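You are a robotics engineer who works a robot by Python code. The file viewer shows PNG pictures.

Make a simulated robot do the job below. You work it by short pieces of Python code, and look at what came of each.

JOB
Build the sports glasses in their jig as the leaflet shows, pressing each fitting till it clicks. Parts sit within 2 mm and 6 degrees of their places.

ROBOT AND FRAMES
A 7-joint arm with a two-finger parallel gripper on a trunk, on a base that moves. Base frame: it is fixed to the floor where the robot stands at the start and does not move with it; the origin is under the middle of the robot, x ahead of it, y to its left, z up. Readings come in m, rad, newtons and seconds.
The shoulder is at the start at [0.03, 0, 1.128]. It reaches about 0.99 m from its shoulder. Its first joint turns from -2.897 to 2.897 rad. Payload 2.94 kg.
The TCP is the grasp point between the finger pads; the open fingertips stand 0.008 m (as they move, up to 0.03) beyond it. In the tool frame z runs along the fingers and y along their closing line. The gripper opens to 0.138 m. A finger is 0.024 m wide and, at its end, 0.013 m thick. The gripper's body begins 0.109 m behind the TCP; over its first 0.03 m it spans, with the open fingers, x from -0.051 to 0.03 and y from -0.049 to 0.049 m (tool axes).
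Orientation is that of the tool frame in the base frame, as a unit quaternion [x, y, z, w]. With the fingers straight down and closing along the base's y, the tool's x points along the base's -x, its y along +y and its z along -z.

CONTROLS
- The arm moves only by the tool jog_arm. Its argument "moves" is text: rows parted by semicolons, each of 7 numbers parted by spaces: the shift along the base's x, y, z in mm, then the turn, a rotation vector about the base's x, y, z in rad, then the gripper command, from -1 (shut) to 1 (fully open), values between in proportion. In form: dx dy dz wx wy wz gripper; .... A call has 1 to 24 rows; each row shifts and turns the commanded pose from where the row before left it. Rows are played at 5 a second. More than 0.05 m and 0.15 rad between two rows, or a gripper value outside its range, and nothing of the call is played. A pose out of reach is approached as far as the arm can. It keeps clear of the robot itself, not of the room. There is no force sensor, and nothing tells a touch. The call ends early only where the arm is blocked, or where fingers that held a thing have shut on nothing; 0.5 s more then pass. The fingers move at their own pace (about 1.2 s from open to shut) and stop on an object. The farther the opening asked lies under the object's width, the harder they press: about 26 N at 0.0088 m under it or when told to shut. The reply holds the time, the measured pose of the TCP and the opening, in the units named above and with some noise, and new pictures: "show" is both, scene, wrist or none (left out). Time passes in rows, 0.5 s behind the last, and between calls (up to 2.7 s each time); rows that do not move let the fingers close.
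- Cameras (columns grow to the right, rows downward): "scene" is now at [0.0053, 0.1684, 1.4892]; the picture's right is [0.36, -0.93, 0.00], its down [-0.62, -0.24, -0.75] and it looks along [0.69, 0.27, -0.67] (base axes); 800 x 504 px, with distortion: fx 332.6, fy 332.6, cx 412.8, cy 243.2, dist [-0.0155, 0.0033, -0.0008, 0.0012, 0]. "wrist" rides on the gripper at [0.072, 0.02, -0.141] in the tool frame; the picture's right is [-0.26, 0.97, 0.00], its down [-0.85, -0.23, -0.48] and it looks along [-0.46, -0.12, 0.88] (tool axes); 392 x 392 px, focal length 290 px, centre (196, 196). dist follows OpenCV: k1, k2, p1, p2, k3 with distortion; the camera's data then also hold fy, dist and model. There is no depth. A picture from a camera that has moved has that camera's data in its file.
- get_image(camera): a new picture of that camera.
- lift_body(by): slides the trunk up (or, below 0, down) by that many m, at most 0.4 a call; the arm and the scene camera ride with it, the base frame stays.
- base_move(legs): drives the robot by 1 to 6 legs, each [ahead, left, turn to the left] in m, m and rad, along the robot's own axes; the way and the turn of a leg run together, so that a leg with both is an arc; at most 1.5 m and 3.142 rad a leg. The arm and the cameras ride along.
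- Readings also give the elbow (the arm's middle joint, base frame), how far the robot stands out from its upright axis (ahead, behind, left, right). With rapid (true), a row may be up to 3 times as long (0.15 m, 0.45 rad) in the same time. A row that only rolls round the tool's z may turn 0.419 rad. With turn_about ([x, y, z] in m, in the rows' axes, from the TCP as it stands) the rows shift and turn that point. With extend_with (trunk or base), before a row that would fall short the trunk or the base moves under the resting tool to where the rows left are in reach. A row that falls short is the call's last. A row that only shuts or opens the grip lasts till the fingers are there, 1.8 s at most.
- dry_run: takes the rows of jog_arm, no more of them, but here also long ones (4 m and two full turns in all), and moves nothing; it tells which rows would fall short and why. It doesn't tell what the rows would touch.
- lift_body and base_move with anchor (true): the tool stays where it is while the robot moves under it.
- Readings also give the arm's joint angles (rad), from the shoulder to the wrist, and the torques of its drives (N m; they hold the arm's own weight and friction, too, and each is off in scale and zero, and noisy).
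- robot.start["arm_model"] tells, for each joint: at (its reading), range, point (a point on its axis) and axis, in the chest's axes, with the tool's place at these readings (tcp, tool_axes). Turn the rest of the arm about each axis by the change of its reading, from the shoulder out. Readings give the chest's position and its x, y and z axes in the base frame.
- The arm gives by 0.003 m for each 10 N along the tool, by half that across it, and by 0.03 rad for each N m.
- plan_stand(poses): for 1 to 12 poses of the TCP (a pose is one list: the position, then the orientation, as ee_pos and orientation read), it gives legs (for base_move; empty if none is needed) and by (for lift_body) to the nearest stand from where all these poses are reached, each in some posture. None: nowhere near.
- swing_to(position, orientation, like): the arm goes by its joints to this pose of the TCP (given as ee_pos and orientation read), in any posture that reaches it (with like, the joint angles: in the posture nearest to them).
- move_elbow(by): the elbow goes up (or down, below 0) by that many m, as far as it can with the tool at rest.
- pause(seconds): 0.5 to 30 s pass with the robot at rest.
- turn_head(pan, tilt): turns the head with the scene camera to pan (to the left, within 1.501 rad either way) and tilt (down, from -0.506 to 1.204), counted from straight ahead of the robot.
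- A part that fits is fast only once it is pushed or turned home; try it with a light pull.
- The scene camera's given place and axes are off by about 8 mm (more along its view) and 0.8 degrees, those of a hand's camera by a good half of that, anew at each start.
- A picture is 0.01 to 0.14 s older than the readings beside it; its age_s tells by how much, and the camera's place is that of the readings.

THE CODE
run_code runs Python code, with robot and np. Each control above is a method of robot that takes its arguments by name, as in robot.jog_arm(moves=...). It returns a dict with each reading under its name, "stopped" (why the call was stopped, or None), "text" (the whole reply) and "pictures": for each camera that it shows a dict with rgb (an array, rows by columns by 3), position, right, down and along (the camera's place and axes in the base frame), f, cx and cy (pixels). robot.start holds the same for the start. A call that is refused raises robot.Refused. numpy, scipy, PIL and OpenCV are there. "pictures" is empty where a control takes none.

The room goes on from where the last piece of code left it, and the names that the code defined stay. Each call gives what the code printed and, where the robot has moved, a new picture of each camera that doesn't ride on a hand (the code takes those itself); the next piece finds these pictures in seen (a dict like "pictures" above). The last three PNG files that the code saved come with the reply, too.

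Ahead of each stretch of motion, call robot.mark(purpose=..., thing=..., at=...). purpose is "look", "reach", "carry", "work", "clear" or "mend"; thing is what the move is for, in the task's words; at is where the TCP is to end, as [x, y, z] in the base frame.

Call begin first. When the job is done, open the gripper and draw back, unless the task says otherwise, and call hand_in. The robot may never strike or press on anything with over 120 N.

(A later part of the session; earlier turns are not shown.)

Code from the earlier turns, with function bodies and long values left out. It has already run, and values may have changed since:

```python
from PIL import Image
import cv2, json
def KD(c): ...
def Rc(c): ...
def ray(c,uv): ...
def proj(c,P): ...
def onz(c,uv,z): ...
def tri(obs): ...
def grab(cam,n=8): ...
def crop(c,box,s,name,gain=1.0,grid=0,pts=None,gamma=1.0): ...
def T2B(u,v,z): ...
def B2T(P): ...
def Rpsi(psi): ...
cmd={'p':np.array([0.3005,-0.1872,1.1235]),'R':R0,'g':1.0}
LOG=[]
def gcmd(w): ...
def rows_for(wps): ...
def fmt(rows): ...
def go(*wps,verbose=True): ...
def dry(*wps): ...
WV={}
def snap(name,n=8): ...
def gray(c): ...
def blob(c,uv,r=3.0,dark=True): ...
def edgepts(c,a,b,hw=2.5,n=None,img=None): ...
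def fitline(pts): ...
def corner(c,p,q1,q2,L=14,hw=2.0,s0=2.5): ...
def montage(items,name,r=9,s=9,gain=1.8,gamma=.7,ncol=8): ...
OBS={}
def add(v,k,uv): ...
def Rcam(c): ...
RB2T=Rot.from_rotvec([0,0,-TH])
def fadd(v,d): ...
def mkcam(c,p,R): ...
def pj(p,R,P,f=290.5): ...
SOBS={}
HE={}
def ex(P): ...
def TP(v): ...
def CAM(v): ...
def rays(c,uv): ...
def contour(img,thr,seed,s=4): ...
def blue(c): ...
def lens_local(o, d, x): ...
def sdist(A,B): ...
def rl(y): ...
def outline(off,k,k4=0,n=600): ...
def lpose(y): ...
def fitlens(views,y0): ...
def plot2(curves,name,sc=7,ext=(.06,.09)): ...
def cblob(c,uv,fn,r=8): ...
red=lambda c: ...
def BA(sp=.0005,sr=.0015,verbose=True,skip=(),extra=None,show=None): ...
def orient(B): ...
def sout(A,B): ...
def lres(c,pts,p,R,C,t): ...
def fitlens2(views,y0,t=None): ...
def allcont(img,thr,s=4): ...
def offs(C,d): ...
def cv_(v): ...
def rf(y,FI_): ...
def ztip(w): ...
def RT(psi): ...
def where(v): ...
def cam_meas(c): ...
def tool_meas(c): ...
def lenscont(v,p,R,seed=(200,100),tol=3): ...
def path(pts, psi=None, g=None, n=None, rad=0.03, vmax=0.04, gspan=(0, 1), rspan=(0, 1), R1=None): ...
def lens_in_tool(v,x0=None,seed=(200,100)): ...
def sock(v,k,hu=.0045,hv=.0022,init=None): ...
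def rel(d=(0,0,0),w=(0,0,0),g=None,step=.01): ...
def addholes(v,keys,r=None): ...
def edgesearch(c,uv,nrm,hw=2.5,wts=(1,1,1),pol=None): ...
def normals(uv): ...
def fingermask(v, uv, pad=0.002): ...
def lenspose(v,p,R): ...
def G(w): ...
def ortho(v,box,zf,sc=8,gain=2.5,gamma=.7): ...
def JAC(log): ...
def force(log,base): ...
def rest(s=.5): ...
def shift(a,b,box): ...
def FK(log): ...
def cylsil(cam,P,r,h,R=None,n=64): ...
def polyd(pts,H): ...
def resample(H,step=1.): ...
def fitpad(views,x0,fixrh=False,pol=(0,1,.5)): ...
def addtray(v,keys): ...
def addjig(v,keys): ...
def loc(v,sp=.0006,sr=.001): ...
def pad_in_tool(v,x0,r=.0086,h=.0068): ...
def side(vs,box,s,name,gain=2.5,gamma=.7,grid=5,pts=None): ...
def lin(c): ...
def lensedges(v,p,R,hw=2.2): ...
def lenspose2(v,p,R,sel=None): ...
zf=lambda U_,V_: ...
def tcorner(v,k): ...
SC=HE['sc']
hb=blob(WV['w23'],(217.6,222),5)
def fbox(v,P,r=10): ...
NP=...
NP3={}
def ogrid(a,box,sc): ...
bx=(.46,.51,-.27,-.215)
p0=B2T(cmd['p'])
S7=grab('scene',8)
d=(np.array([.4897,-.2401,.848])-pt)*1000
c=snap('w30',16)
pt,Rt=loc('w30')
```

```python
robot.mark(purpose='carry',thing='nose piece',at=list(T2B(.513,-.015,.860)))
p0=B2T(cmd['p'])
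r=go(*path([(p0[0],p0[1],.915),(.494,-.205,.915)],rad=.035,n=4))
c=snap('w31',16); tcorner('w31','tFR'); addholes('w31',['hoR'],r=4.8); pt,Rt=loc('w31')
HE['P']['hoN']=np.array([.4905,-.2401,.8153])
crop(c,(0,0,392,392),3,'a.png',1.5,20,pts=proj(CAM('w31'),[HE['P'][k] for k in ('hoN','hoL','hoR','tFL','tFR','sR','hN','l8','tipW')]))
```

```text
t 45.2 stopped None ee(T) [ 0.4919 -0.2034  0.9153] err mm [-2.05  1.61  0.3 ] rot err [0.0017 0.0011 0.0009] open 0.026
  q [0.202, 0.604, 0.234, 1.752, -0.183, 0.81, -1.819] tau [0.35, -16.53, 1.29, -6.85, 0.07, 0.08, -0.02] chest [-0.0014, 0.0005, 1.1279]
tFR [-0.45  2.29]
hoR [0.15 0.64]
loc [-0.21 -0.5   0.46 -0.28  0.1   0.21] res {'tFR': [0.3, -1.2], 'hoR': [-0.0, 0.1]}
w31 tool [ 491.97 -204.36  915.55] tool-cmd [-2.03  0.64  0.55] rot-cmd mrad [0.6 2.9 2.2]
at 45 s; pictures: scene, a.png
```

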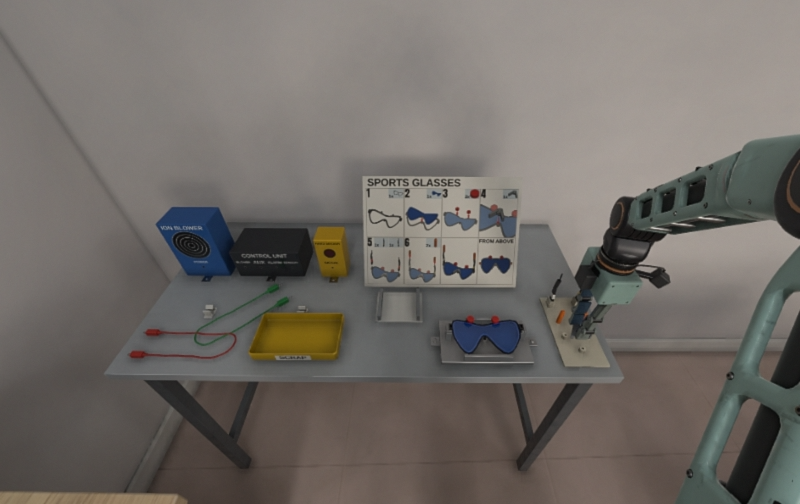

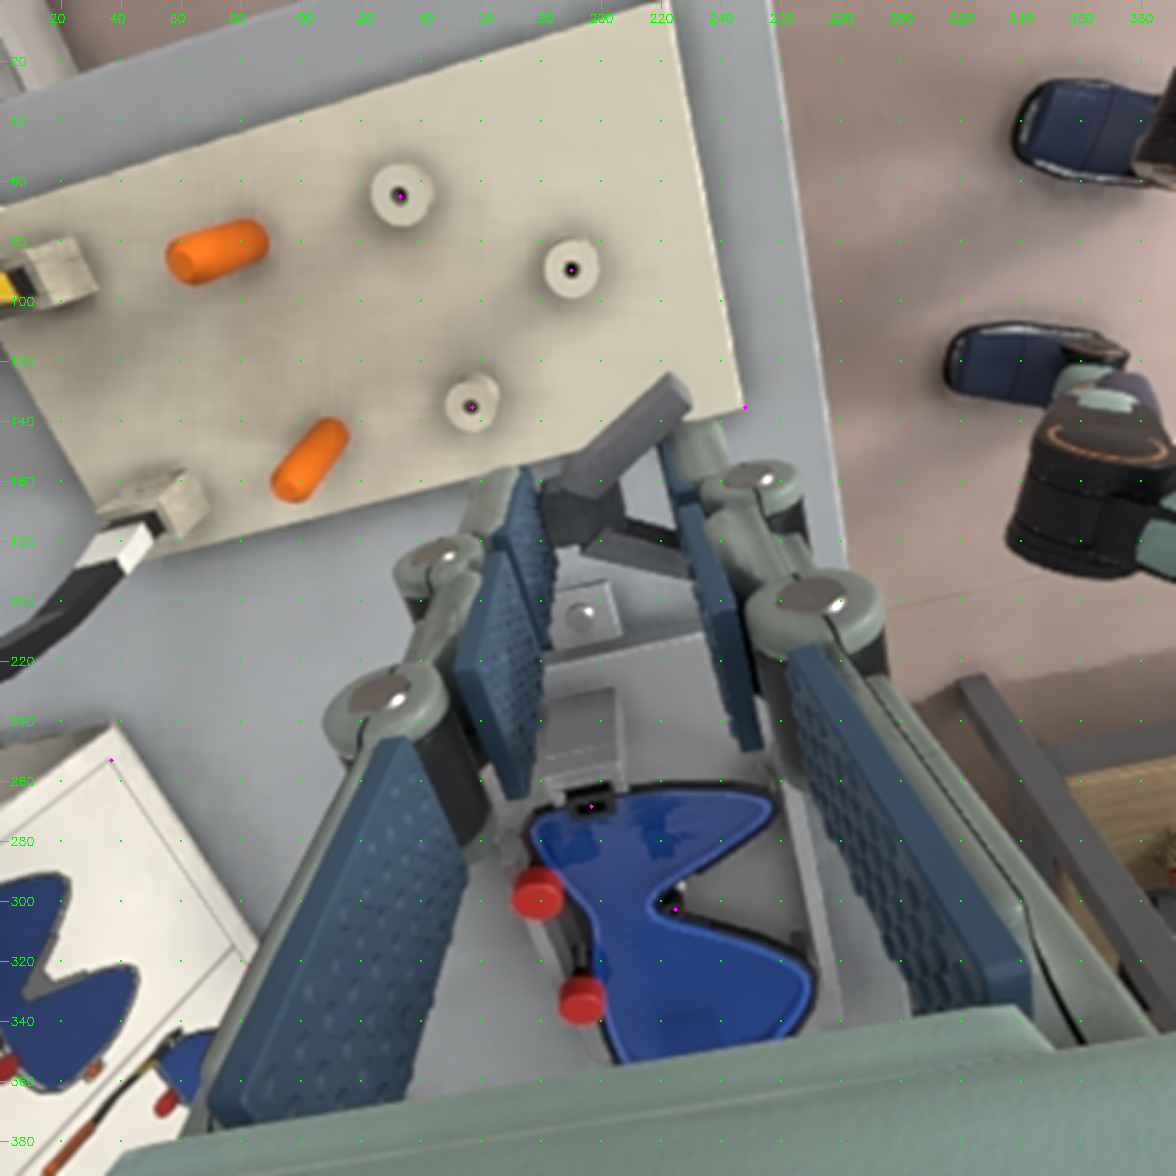

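```python
del OBS[('w31','tFR')]; addholes('w31',['hoL','hoN'],r=4.5); add('w31','l8',(36.7,252.6))
S8=grab('scene',8)
SOBS['hoN']=blob(S8,proj(SC,HE['P']['hoN'])[0],1.8);SOBS['hoL']=blob(S8,proj(SC,HE['P']['hoL'])[0],1.8)
SK=('w25','w26','w27')
BA(sp=.0005,sr=.001,extra=ex,show=3,skip=SK); SC=HE['sc']
pt,Rt=where('w30'); nin=Rt.inv().apply(HE['P']['hoN']-pt); print('peg root in tool',nin*1000)
print('slip',shift(WV['w30'],WV['w31'],(184,156,206,178)))
tgt=HE['P']['hN']-(RB2T*cmd['R']).apply(nin)+[.0008,.0009,0]; print(tgt)
r=go(*path([(tgt[0],tgt[1],.915),(tgt[0],tgt[1],tgt[2]+.014)],rad=.025))
c=snap('w32',16); addjig('w32',['sR','sL']); pt,Rt=loc('w32')
print('peg root - hole',(pt+Rt.apply(nin)-HE['P']['hN'])*1000)
crop(c,(0,0,392,392),3,'a.png',1.8,20,gamma=.8,pts=proj(CAM('w32'),[HE['P'][k] for k in ('hN','hL','hR','sL','sR','jBL','jFL','l6R','l67')]))
```

```text
hoL [-0.16  0.08]
hoN [ 0.44 -0.04]
cost 45.118405310314316 HE [-2.5083 -4.348   3.1504 -4.0012  0.42   -2.9835] sd [0.3148 0.2176 0.811  1.4346 1.0058 0.7347] scene [ 2.5953  2.6198  8.3262 19.317   9.2423  1.2164]
w29 [-0.25 -0.41  0.21  0.06 -0.18  0.33]  ee- [1.18 1.44 0.26]  cmd- [ 0.59 -0.45  0.46]
w30 [ 0.09  0.06  0.17 -0.02 -0.02  0.01]  ee- [ 0.45  0.82 -0.29]  cmd- [ 0.87 -0.88 -0.14]
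w31 [-0.12 -0.2   0.04 -0.01 -0.08 -0.36]  ee- [-0.12  0.67  0.17]  cmd- [ 1.93 -0.94 -0.13]
hL [557.82  14.62 831.41] [0.23 0.27 0.91]
hN [513.84 -15.26 827.6 ] [0.16 0.23 0.88]
hR [557.51 -45.4  831.37] [0.18 0.23 0.9 ]
hoL [ 527.18 -212.26  815.56] [0.3  0.55 1.26]
hoN [ 490.2  -239.82  815.66] [0.35 0.46 2.  ]
hoR [ 527.06 -268.01  813.93] [0.57 0.45 2.15]
jBL [573.4   88.83 810.87] [0.43 0.57 1.25]
jFL [459.37  89.68 809.68] [0.28 0.48 1.16]
jFR [ 457.92 -119.52  809.51] [0.39 0.51 1.28]
rL [ 526.83 -212.51  820.05] [0.37 0.4  1.14]
rR [ 526.59 -268.51  819.86] [0.28 0.32 1.12]
sL [524.8   66.32 855.42] [0.19 0.31 0.87]
sR [523.88 -96.83 855.38] [0.17 0.23 0.86]
tBL [ 647.73 -187.92  808.11] [2.14 0.75 2.37]
tFL [ 452.23 -187.97  803.76] [0.27 0.37 0.98]
tFR [ 451.51 -291.6   803.41] [0.29 0.31 1.04]
tipW [ 626.95 -206.43  922.38] [1.41 0.63 1.38]
tipY [ 626.2  -274.32  922.38] [1.41 0.85 1.38]
finger [11.9348 11.3904  0.4111  1.7633 32.6148] [(0.1379, np.float64(7.92)), (0.0994, np.float64(22.49)), (0.0523, np.float64(29.3))]
big res [(('w3', 'l67'), array([0.2, 0.9])), (('S', 'jBL'), array([0.1, 0.9]))]
w30 tool [ 489.4  -239.54  848.19] tool-cmd [-0.87  0.88  0.14] rot-cmd mrad [2.3 3.  1.9]
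peg root in tool [ 0.3556 -0.8998 32.5194]
slip [-0.0587  0.1717]
[ 0.5137 -0.014   0.8601]
t 47.3 stopped None ee(T) [ 0.5141 -0.0128  0.8751] err mm [0.32 1.18 0.99] rot err [ 0.0028 -0.0005  0.0009] open 0.026
  q [-0.19, 0.642, 0.222, 1.834, -0.206, 0.691, -1.408] tau [-0.19, -16.33, 0.84, -5.6, -0.09, -0.06, 0.09] chest [-0.0016, 0.0006, 1.1279]
w32 sR size [8.7476 4.1987] shift [-0.0755  0.2915  0.    ]
w32 sL size [8.1652 3.3648] shift [-0.2208 -0.0917  0.    ]
loc [ 0.08 -0.25  0.32  0.1  -0.01 -0.4 ] res {'sR': [0.0, -0.0], 'sL': [-0.1, 0.1]}
w32 tool [513.23 -13.71 875.35] tool-cmd [-0.51  0.29  1.24] rot-cmd mrad [2.1 1.2 1.1]
peg root - hole [ 0.2484  1.2552 15.2367]
at 47 s; pictures: scene, a.png
```

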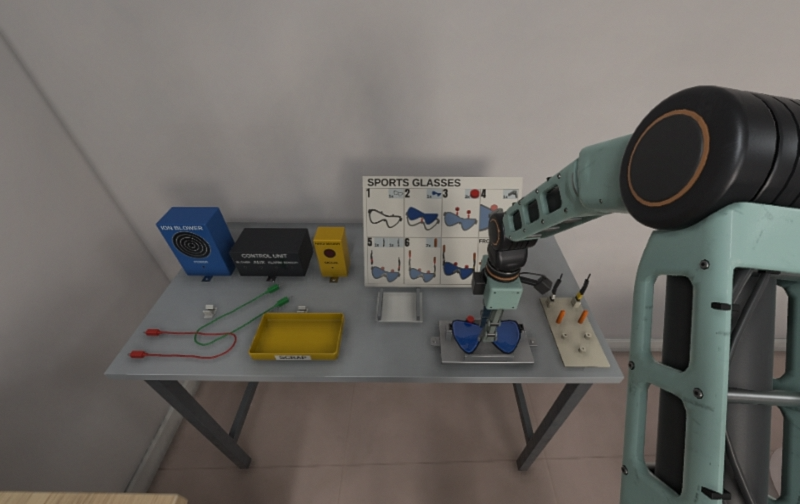

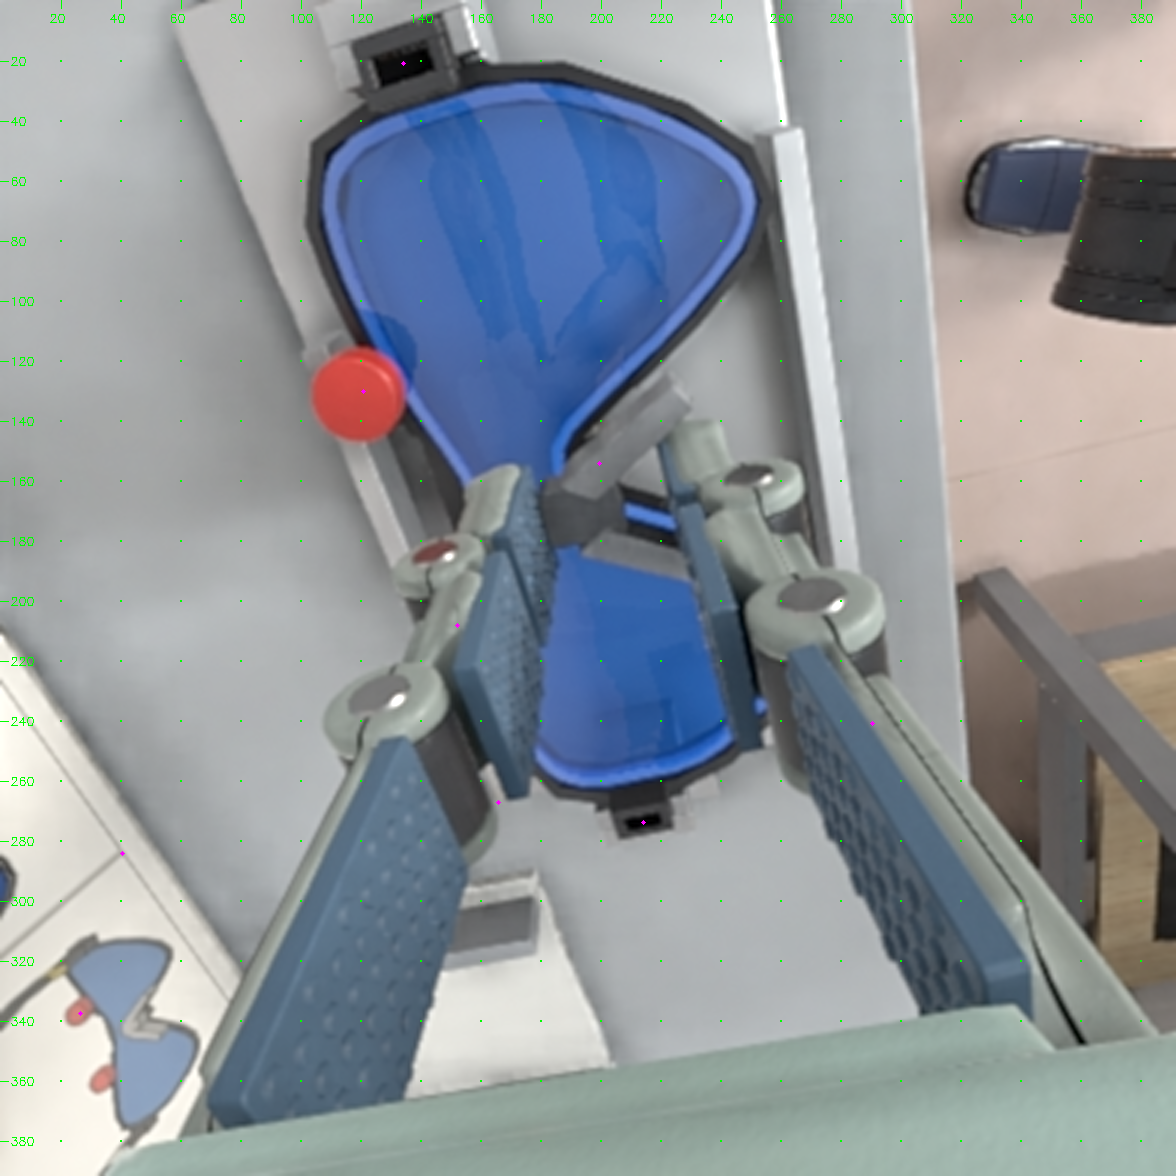

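```python
r=go(rel((-.25,-1.25,-6),step=.004))
c=snap('w33',8); addjig('w33',['sR','sL']); pt,Rt=loc('w33')
e=(pt+Rt.apply(nin)-HE['P']['hN'])*1000; print('peg root - hole',e)
if np.abs(e[:2]).max()<.7:
    base=LOG[-1]
    r=go(rel((-e[0],-e[1],-2),step=.005),rel((-e[0],-e[1],-e[2]-1.2),step=.003)); force(LOG[-1],base)
    c=snap('w34',8); addjig('w34',['sR','sL']); pt,Rt=loc('w34')
    e=(pt+Rt.apply(nin)-HE['P']['hN'])*1000; print('peg root - hole',e)
    side(['w33','w34'],(160,110,250,210),8,'a.png',gain=2.5,grid=10)
```

```text
t 48.2 stopped None ee(T) [ 0.5126 -0.0141  0.8699] err mm [-0.88  1.17  1.79] rot err [0.0033 0.0023 0.0009] open 0.026
  q [-0.19, 0.654, 0.22, 1.834, -0.209, 0.679, -1.408] tau [0.05, -17.22, 1.02, -5.6, -0.02, -0.08, 0.07] chest [-0.0014, 0.0005, 1.1279]
w33 sR size [8.6611 4.0911] shift [-0.3053  0.6892  0.    ]
w33 sL size [8.1581 3.3312] shift [-0.1178  0.77    0.    ]
loc [ 0.24 -0.69 -0.05 -0.15 -0.01  0.54] res {'sR': [-0.1, 0.0], 'sL': [0.1, -0.0]}
w33 tool [513.13 -15.19 869.19] tool-cmd [-0.36  0.06  1.08] rot-cmd mrad [2.4 2.6 2. ]
peg root - hole [ 0.1033 -0.2082  9.0745]
t 49.2 stopped None ee(T) [ 0.5132 -0.0141  0.8616] err mm [-0.15  0.93  3.76] rot err [ 0.0023 -0.0033  0.0025] open 0.026
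  q [-0.192, 0.668, 0.215, 1.84, -0.216, 0.653, -1.403] tau [-0.72, -12.38, 0.48, -3.44, -0.07, 0.41, 0.05] chest [-0.0017, 0.0004, 1.128]
force on tool ~ [ 0.3 -0.5  9.7]
w34 sR size [8.8713 4.2003] shift [-0.6264  0.1803  0.    ]
w34 sL size [8.2208 3.4428] shift [-0.3399 -0.0565  0.    ]
loc [ 0.47 -0.16  0.22 -0.14 -0.01  0.91] res {'sR': [-0.1, 0.0], 'sL': [0.1, -0.0]}
w34 tool [513.67 -14.92 861.14] tool-cmd [0.28 0.12 3.3 ] rot-cmd mrad [ 1.7 -3.9  3.1]
peg root - hole [0.8537 0.0371 1.033 ]
at 49 s; pictures: scene, a.png
```

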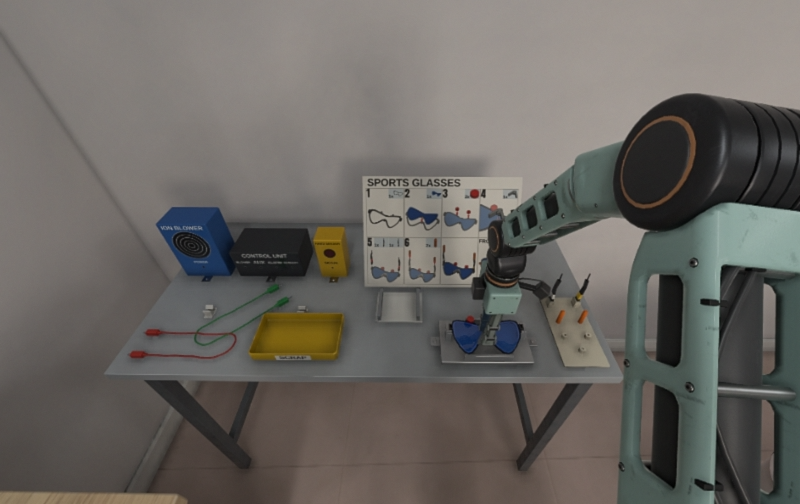

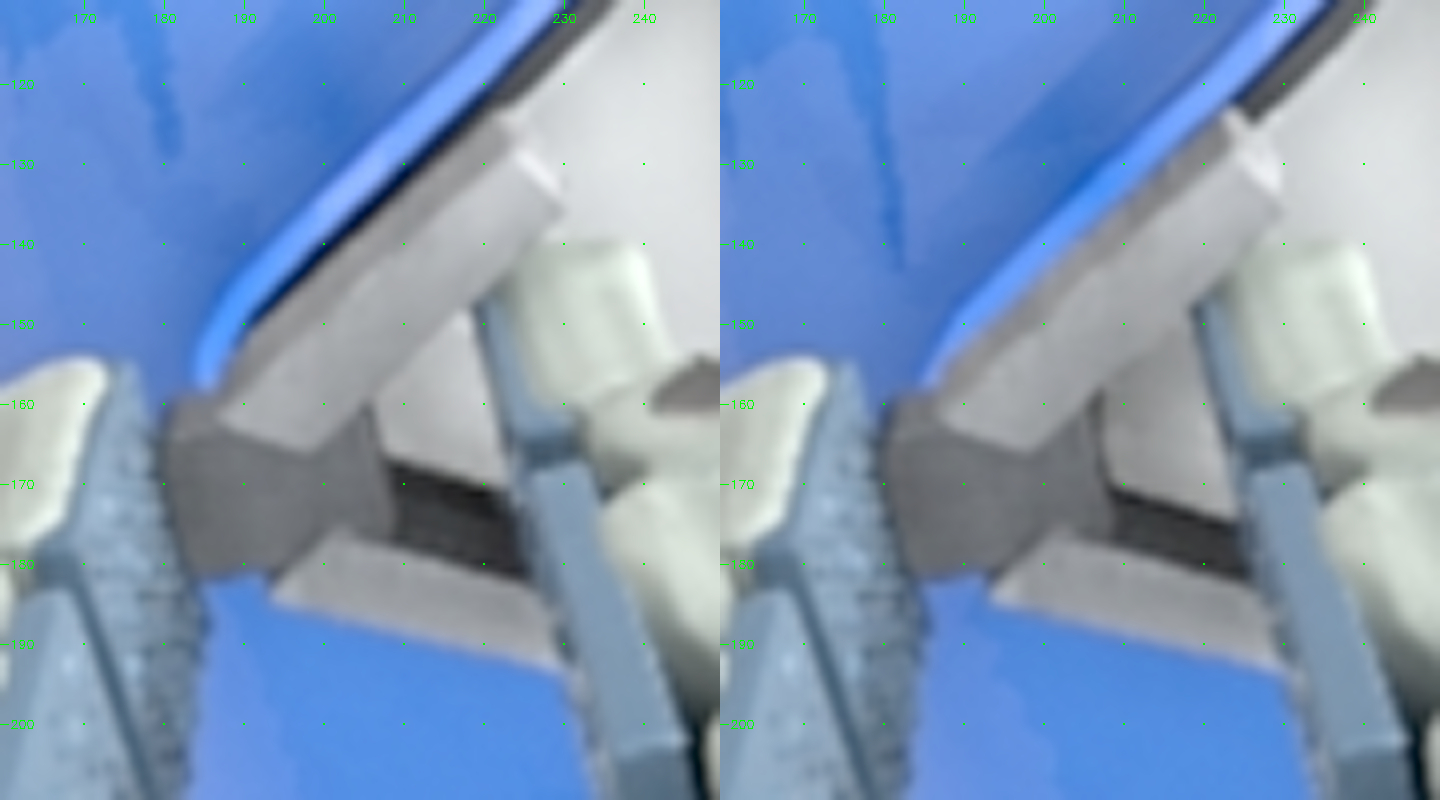

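```python
robot.mark(purpose='work',thing='nose piece',at=list(T2B(.5133,-.015,.860)))
r=go(rel((0,0,-6),step=.003)); force(LOG[-1],base)
c=snap('w35',8); addjig('w35',['sR','sL']); pt,Rt=loc('w35')
e=(pt+Rt.apply(nin)-HE['P']['hN'])*1000; print('peg root - hole',e)
dz=(pt[2]-cmd['p'][2])*1000
r=go(rel((0,0,dz+2.5),step=.005)); force(LOG[-1],base)
c=snap('w36',8); where('w36'); P=HE['P']
for k,bx in dict(sL=fbox('w35',P['sL'],9),padR=fbox('w35',P['hR']+[0,0,.007],20),piece=(184,156,206,178),l6R=fbox('w35',P['l6R']),l67=fbox('w35',P['l67'])).items(): print(k,shift(WV['w35'],WV['w36'],bx))
print('if loose',proj(CAM('w36'),[P['sL'],P['hR']])-proj(CAM('w35'),[P['sL'],P['hR']]))
side(['w35','w36'],(90,0,310,310),3,'a.png',gain=[2,2],grid=20)
```

```text
t 50.0 stopped None ee(T) [ 0.5133 -0.0141  0.8613] err mm [-0.05  0.89  9.46] rot err [ 0.0023 -0.0033  0.0025] open 0.026
  q [-0.194, 0.674, 0.215, 1.833, -0.218, 0.656, -1.401] tau [-0.72, -8.39, 0.11, -1.54, -0.14, -0.68, 0.08] chest [-0.0016, -0.0003, 1.1287]
force on tool ~ [-1.2 -0.7 19.3]
w35 sR size [8.6772 4.2284] shift [0.0186 0.5002 0.    ]
w35 sL size [8.1055 3.399 ] shift [-0.1467  0.0856  0.    ]
loc [-0.01 -0.46  0.32  0.12 -0.01 -0.49] res {'sR': [0.0, -0.0], 'sL': [-0.1, 0.0]}
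w35 tool [513.89 -14.88 860.86] tool-cmd [0.5  0.16 9.02] rot-cmd mrad [ 1.4 -3.7  2. ]
peg root - hole [1.0639 0.0659 0.7482]
t 51.1 stopped None ee(T) [ 0.514  -0.0149  0.8629] err mm [ 0.61  0.1  -0.46] rot err [0.0022 0.0039 0.0025] open 0.026
  q [-0.19, 0.665, 0.218, 1.836, -0.216, 0.661, -1.403] tau [0.46, -17.64, 1.39, -4.24, 0.12, 1.0, -0.05] chest [0.0007, 0.0003, 1.1281]
force on tool ~ [ 3.8 -0.  -3.2]
w36 tool [513.86 -15.09 862.9 ] tool-cmd [ 0.48 -0.05 -0.46] rot-cmd mrad [1.6 0.4 2.3]
sL [-0.4363 -0.0797]
padR [0.2443 0.0112]
piece [0.0149 0.0532]
l6R [ 0.9589 -0.6728]
l67 [ 0.8604 -0.774 ]
if loose [[-0.2063 -1.9863]
 [ 0.6551 -0.5853]]
at 51 s; pictures: scene, a.png
```

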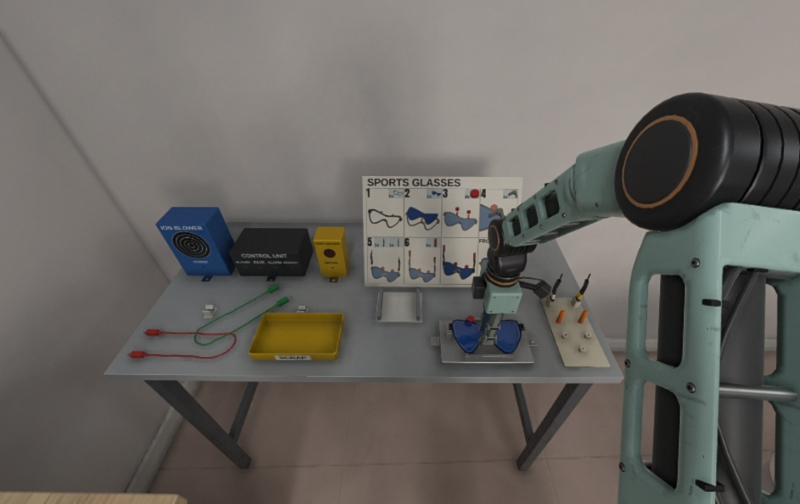

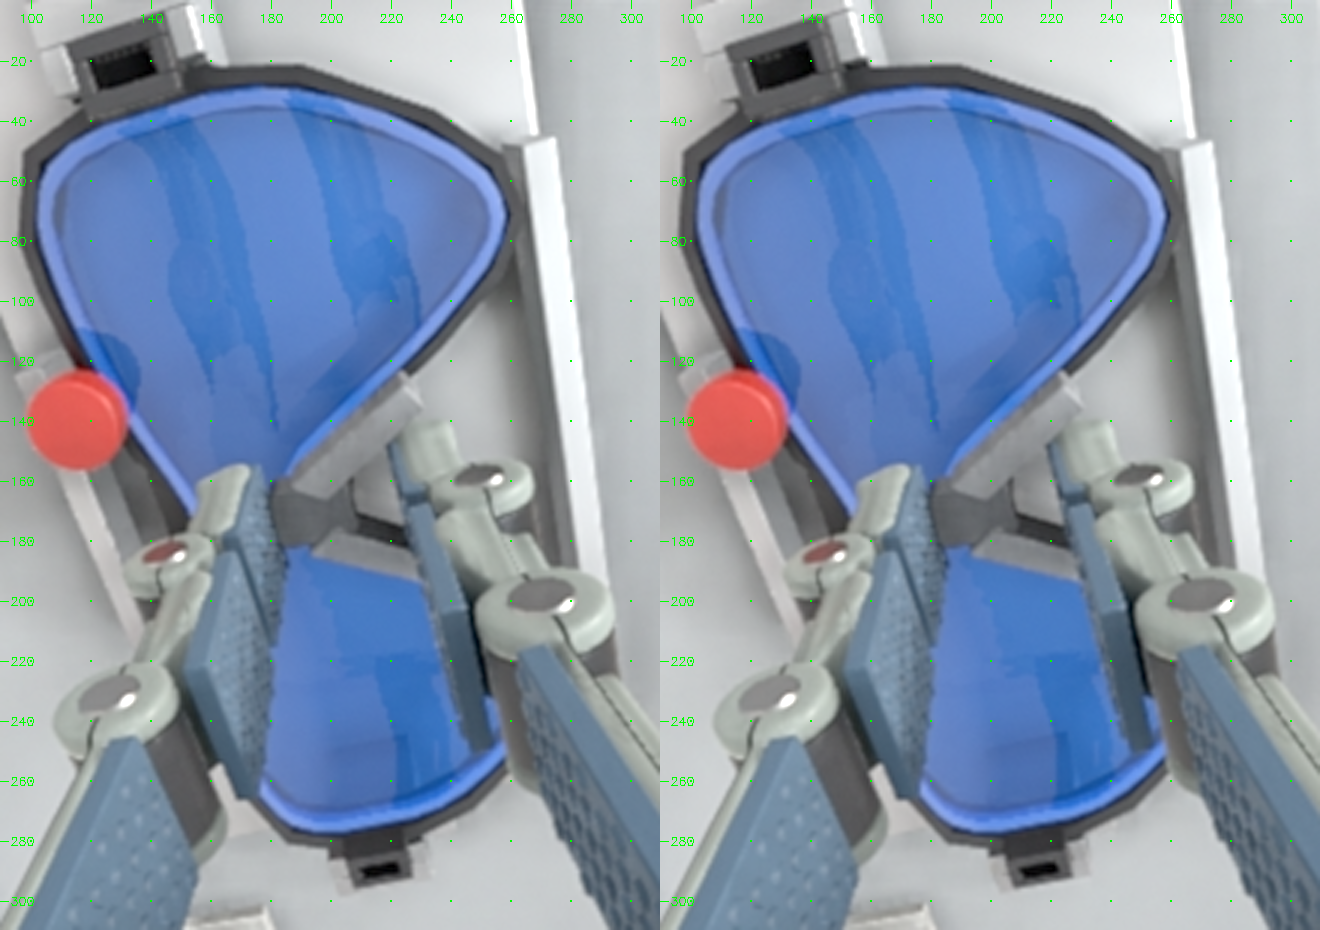

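```python
r=go(rel((1.0,0,.7),step=.005)); force(LOG[-1],base)
c=snap('w37',8); where('w37'); P=HE['P']
for k,bx in dict(sL=fbox('w35',P['sL'],9),padR=fbox('w35',P['hR']+[0,0,.007],20),piece=(184,156,206,178),l6R=fbox('w35',P['l6R']),l67=fbox('w35',P['l67'])).items(): print(k,shift(WV['w35'],WV['w37'],bx))
print('if loose',proj(CAM('w37'),[P['sL'],P['hR']])-proj(CAM('w35'),[P['sL'],P['hR']]))
crop(WV['w1'],(105,255,195,360),11,'a.png',2,5,gamma=.7)
crop(WV['w23'],(0,155,130,392),6,'b.png',2,10,gamma=.7)
crop(WV['w15'],(0,165,100,290),10,'c.png',2,10,gamma=.7)
```

```text
t 51.7 stopped None ee(T) [ 0.5139 -0.0147  0.8644] err mm [-0.51  0.36  0.34] rot err [0.0027 0.0067 0.0025] open 0.026
  q [-0.188, 0.665, 0.22, 1.834, -0.215, 0.67, -1.405] tau [0.61, -17.56, 1.17, -5.18, 0.06, 0.44, 0.01] chest [0.0004, 0.0002, 1.1282]
force on tool ~ [ 1.6  0.3 -1.7]
w37 tool [513.05 -15.22 863.97] tool-cmd [-1.34 -0.18 -0.09] rot-cmd mrad [2.  4.9 2.1]
sL [-0.218  -0.1329]
padR [0.5042 0.0452]
piece [0.0098 0.1125]
l6R [ 1.9681 -2.3199]
l67 [ 1.5959 -1.7966]
if loose [[-1.4318 -2.7718]
 [-0.4235 -0.4146]]
at 52 s; pictures: scene, a.png, b.png, c.png
```

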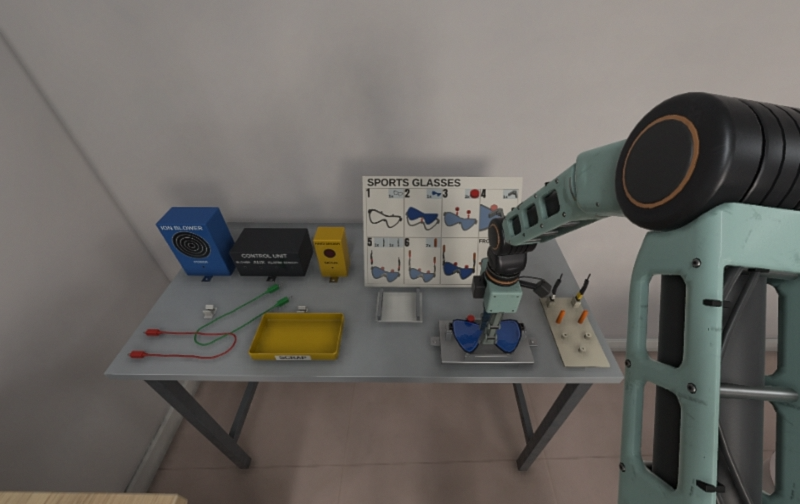

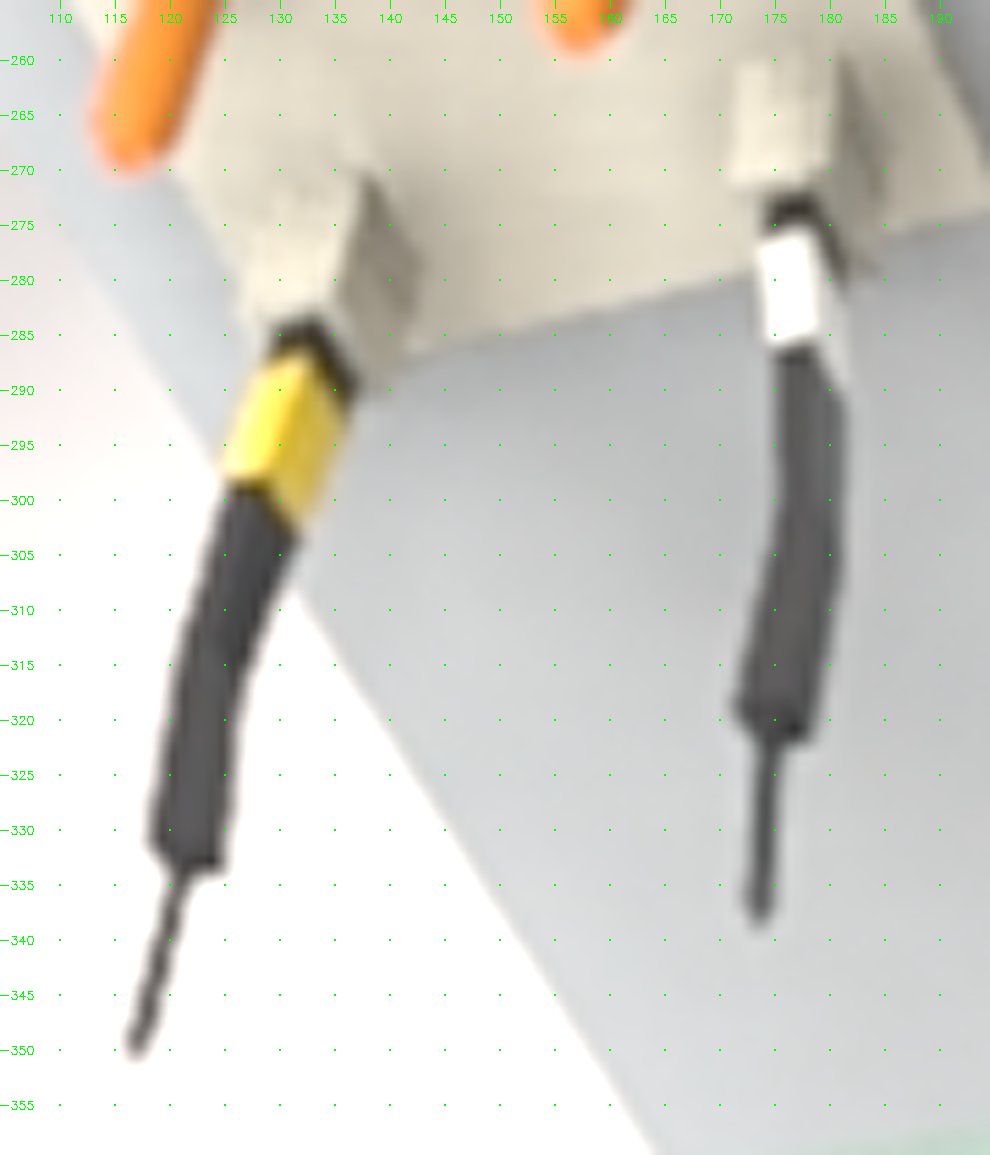

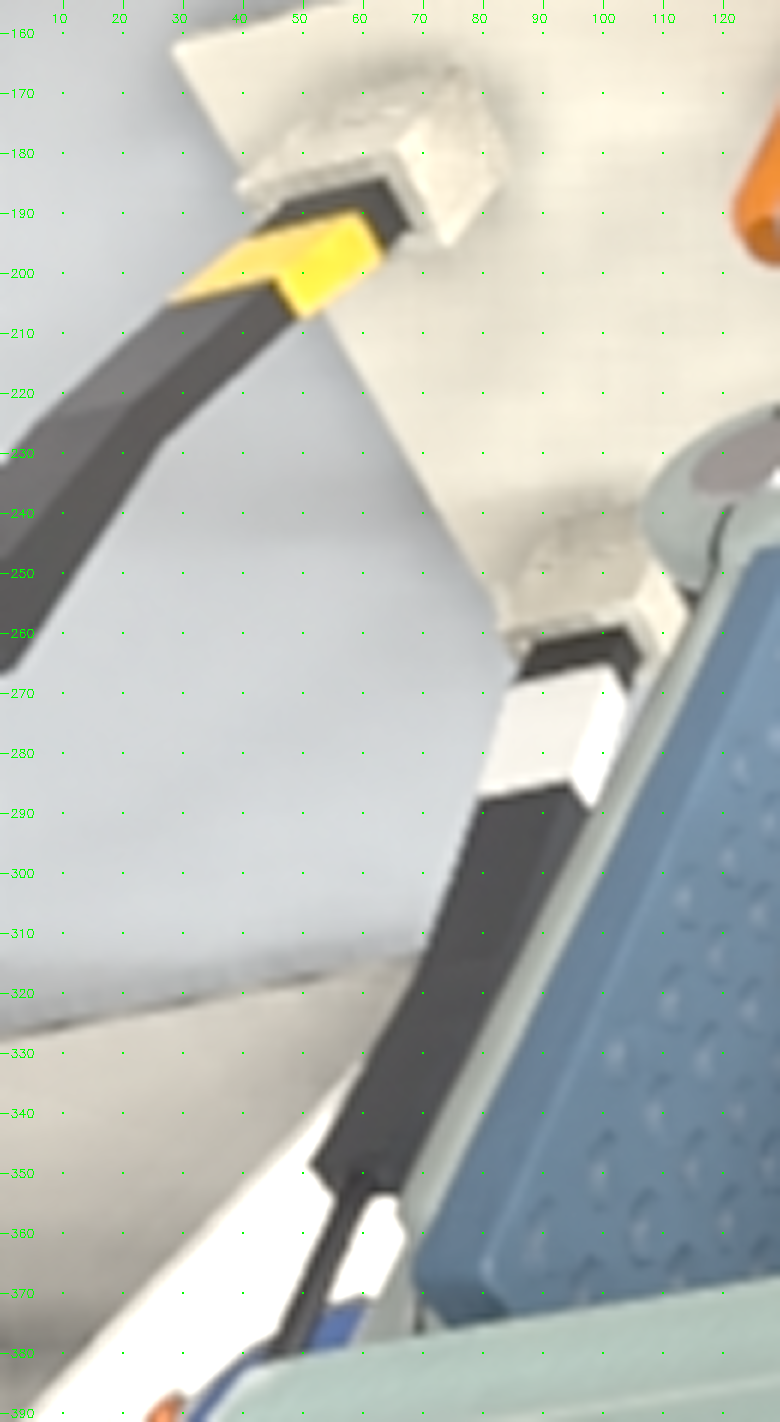

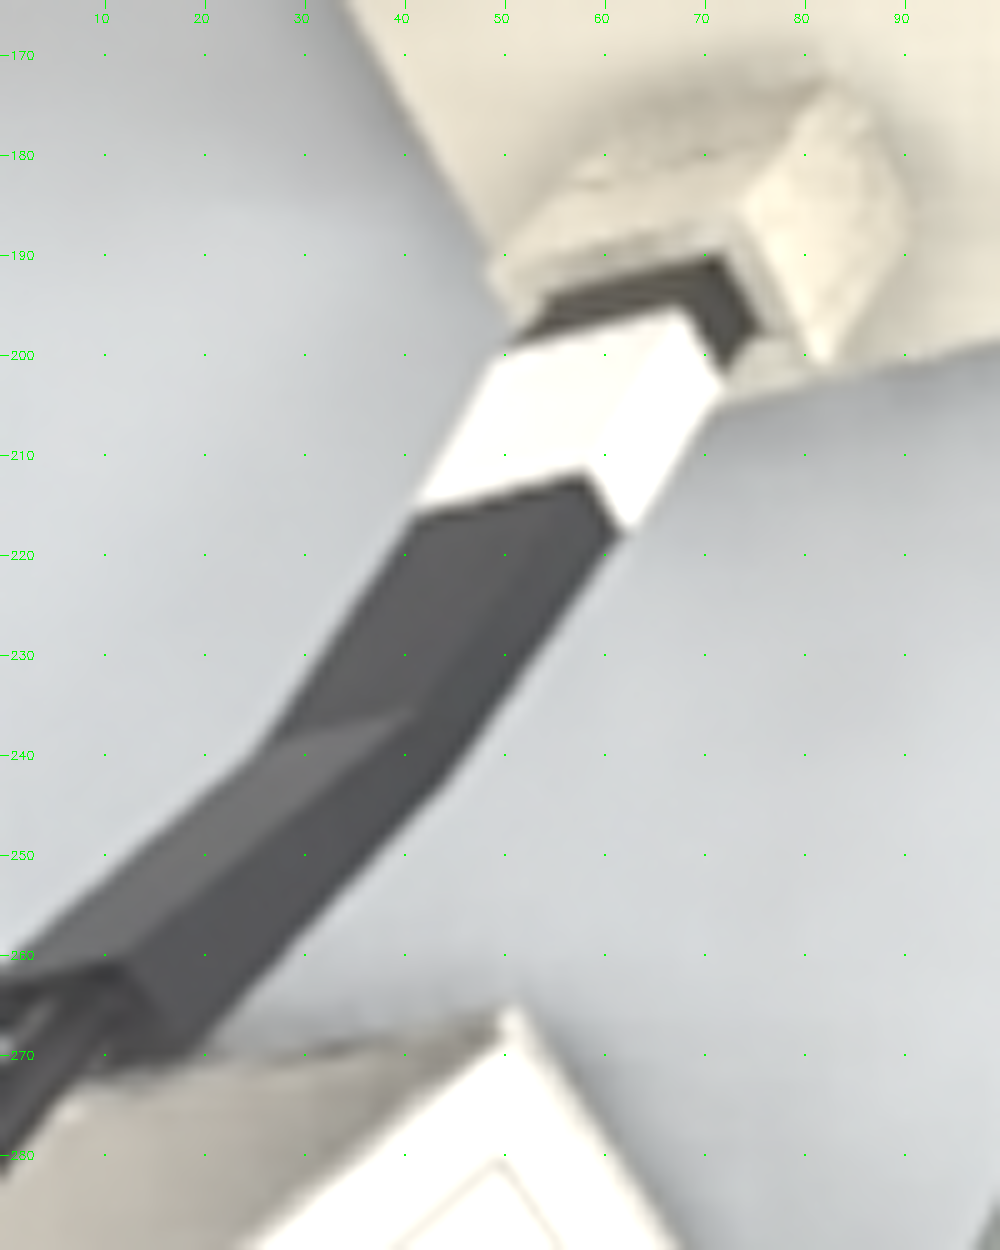

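```python
TPp={'W bandtop --':dict(w15=(58,211.5),w23=(94.7,284.7),w1=(174.3,286.3)),'W bandtop +-':dict(w15=(40.5,215.8),w23=(79.3,287.5)),'W bandtop -+':dict(w15=(62.3,218.5),w1=(179,285.3),w23=(98.3,289.3)),
'W bandbot --':dict(w15=(67.7,194.8),w23=(100.8,265.3),w1=(173.3,276.3)),'W base --':dict(w15=(71.7,189.8),w23=(104,259),w1=(174,272.5)),'W base +-':dict(w15=(54.5,193.8),w23=(89,261.5)),'W base -+':dict(w15=(76,197),w1=(178.6,271.6)),'W shoulder --':dict(w15=(12.3,260.7),w1=(170.8,319)),
'Y bandtop --':dict(w23=(45.5,201),w1=(124.3,299.2)),'Y bandtop -+':dict(w23=(50,208),w1=(129,298)),'Y base --':dict(w23=(63.8,183.8),w1=(129.7,284)),'Y base -+':dict(w23=(68.3,192),w1=(133.8,283))}
for k,o in TPp.items():
    p,res=tri([(CAM(v),uv) for v,uv in o.items()]); print(k,(p*1000).round(1),res)
def onu(c,uv,u): o,d=ray(c,uv); return o+d*(u-o[0])/d[0]
def vortho(v,u,box,sc=8,gain=2,gamma=.7):
    cam=cv_(v); zs=np.arange(box[1],box[0],-.001/sc);vs=np.arange(box[3],box[2],-.001/sc); VV,ZZ=np.meshgrid(vs,zs)
    uv=proj(cam,np.c_[VV.ravel()*0+u,VV.ravel(),ZZ.ravel()]).reshape(*VV.shape,2).astype(np.float32)
    a=cv2.remap(cam['rgbf'].astype(np.float32),uv[...,0],uv[...,1],cv2.INTER_CUBIC)
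    return ogrid(np.ascontiguousarray((255*(np.clip(a*gain,0,255)/255)**gamma).astype(np.uint8)),box,sc)
bx=(.80,.93,-.29,-.19)
Image.fromarray(np.hstack([vortho('w0',.622,bx),vortho('w15',.6205,bx)])).save('a.png')
```

```text
W bandtop -- [ 620.7 -208.1  852.6] [array([-0.4,  0.4]), array([ 0.2, -0.2]), array([-0.1, -0.1])]
W bandtop +- [ 632.8 -208.3  852.6] [array([-0.1,  0. ]), array([ 0., -0.])]
W bandtop -+ [ 621.3 -202.   851.6] [array([-0.5,  0.4]), array([-0.2, -0.5]), array([-0.3,  0.2])]
W bandbot -- [ 620.2 -210.5  834.8] [array([-0.3,  0.5]), array([ 0.5, -0.6]), array([0. , 0.1])]
W base -- [ 620.2 -210.2  827.3] [array([-0.2,  0.8]), array([ 0.1, -0.6]), array([-0.1, -0. ])]
W base +- [ 631.9 -211.8  829.1] [array([ 0.1, -0. ]), array([-0.1,  0. ])]
W base -+ [ 620.8 -203.9  826.3] [array([-0.7,  0.6]), array([-0.2, -0.4])]
W shoulder -- [ 622.7 -209.7  900.4] [array([-0.6,  0.4]), array([-0.1, -0.3])]
Y bandtop -- [ 620.2 -279.2  853.4] [array([-0.7,  0.5]), array([-0.1, -0.3])]
Y bandtop -+ [ 621.4 -273.3  851.8] [array([-0.9,  0.6]), array([-0.2, -0.5])]
Y base -- [ 620.8 -277.5  826.4] [array([-0.4,  0.3]), array([-0.1, -0.2])]
Y base -+ [ 620.6 -271.   826.7] [array([-0.4,  0.3]), array([-0.1, -0.2])]
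at 52 s; pictures: a.png
```

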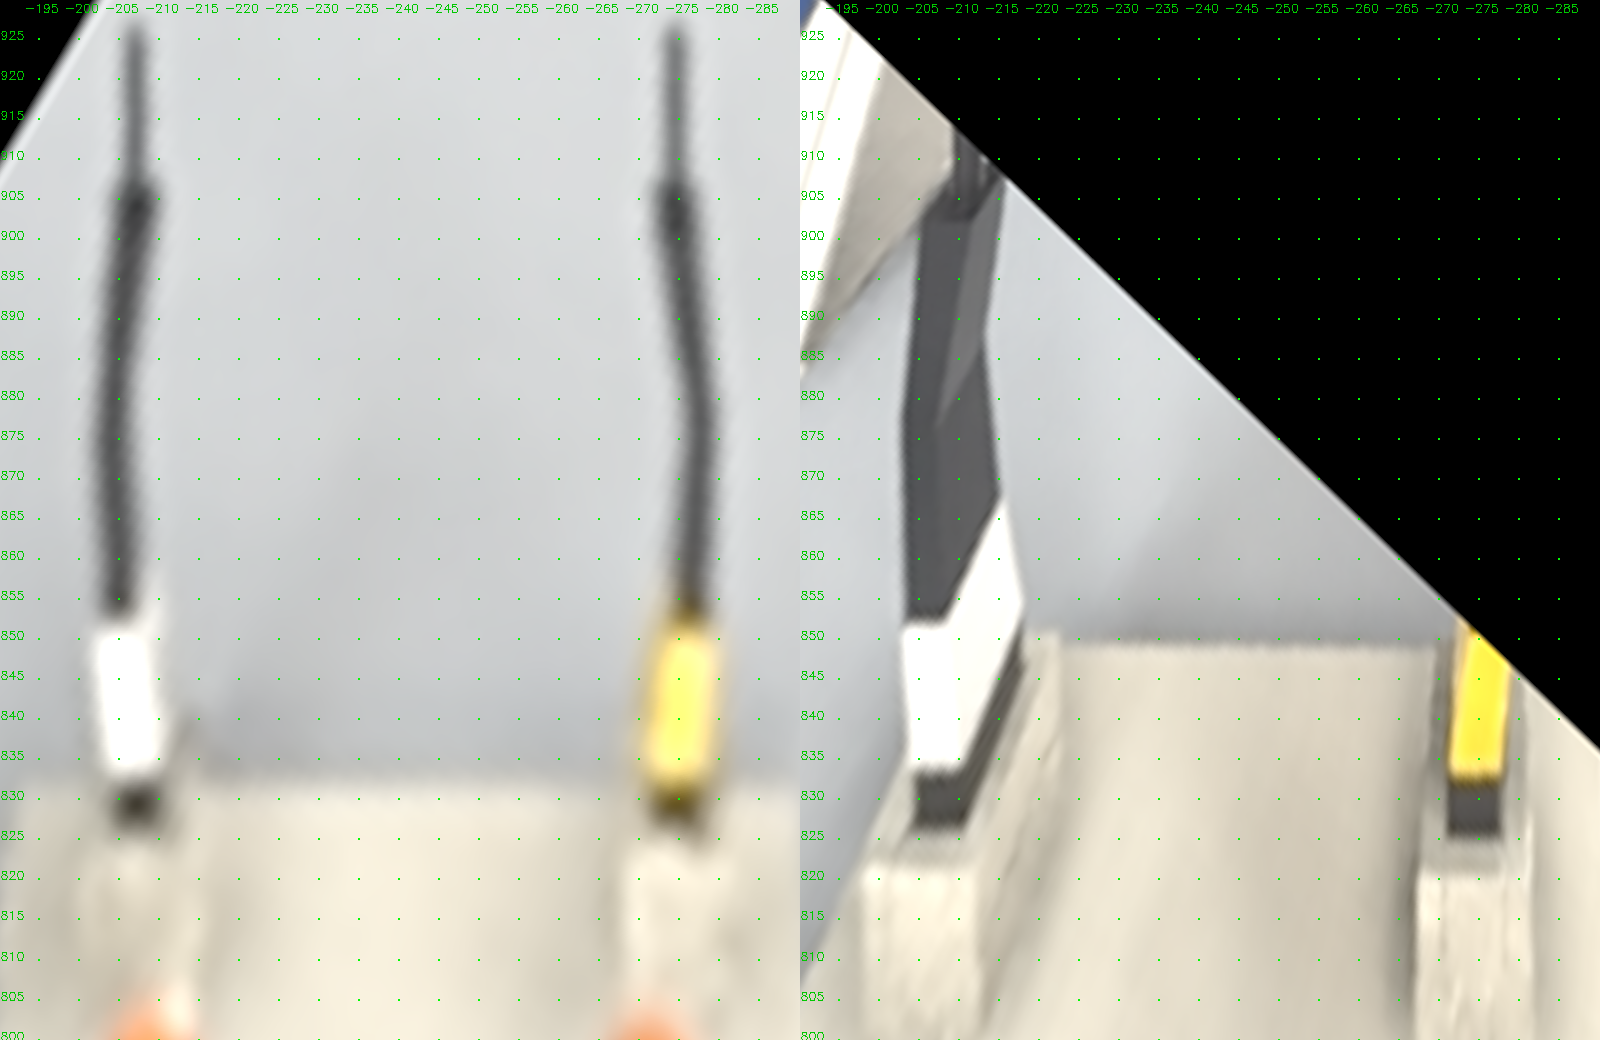

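```python
robot.mark(purpose='clear',thing='nose piece',at=list(T2B(.514,-.015,.861)))
r=go(rel((0,0,-4),step=.004),G(.034))
c=snap('w38',8)
robot.mark(purpose='reach',thing='white (left) temple',at=list(T2B(.6265,-.207,.866)))
p0=B2T(cmd['p'])
r=go(*path([(p0[0],p0[1],.915),(.6275,-.2075,.985),(.6275,-.2075,.895)],rad=[.03,.03]))
c=snap('w39',16); where('w39')
crop(c,(0,0,392,392),3,'a.png',1.6,20,gamma=.8,pts=proj(CAM('w39'),[HE['P'][k] for k in ('hoN','hoL','hoR','tBL','l8','tipW','tipY')]))
S9=grab('scene',8); crop(S9,(435,290,545,370),10,'b.png',1.6)
```

```text
t 52.3 stopped None ee(T) [ 0.5135 -0.0148  0.8613] err mm [-0.86  0.28  1.24] rot err [0.0022 0.0039 0.0025] open 0.0346
  q [-0.19, 0.672, 0.218, 1.834, -0.218, 0.661, -1.403] tau [0.18, -17.51, 1.23, -5.22, 0.02, 0.01, 0.02] chest [0.0003, 0.0002, 1.1282]
t 55.4 stopped None ee(T) [ 0.6258 -0.207   0.8942] err mm [-1.71  0.53 -0.8 ] rot err [0.0027 0.0067 0.0025] open 0.0346
  q [0.07, 0.949, 0.225, 1.157, -0.209, 1.059, -1.772] tau [0.12, -21.95, 1.47, -7.44, -0.05, -0.08, 0.03] chest [0.0003, 0.0002, 1.1282]
w39 tool [ 626.18 -207.93  895.12] tool-cmd [-1.32 -0.43  0.12] rot-cmd mrad [1.6 3.4 2.9]
at 55 s; pictures: scene, a.png, b.png
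```

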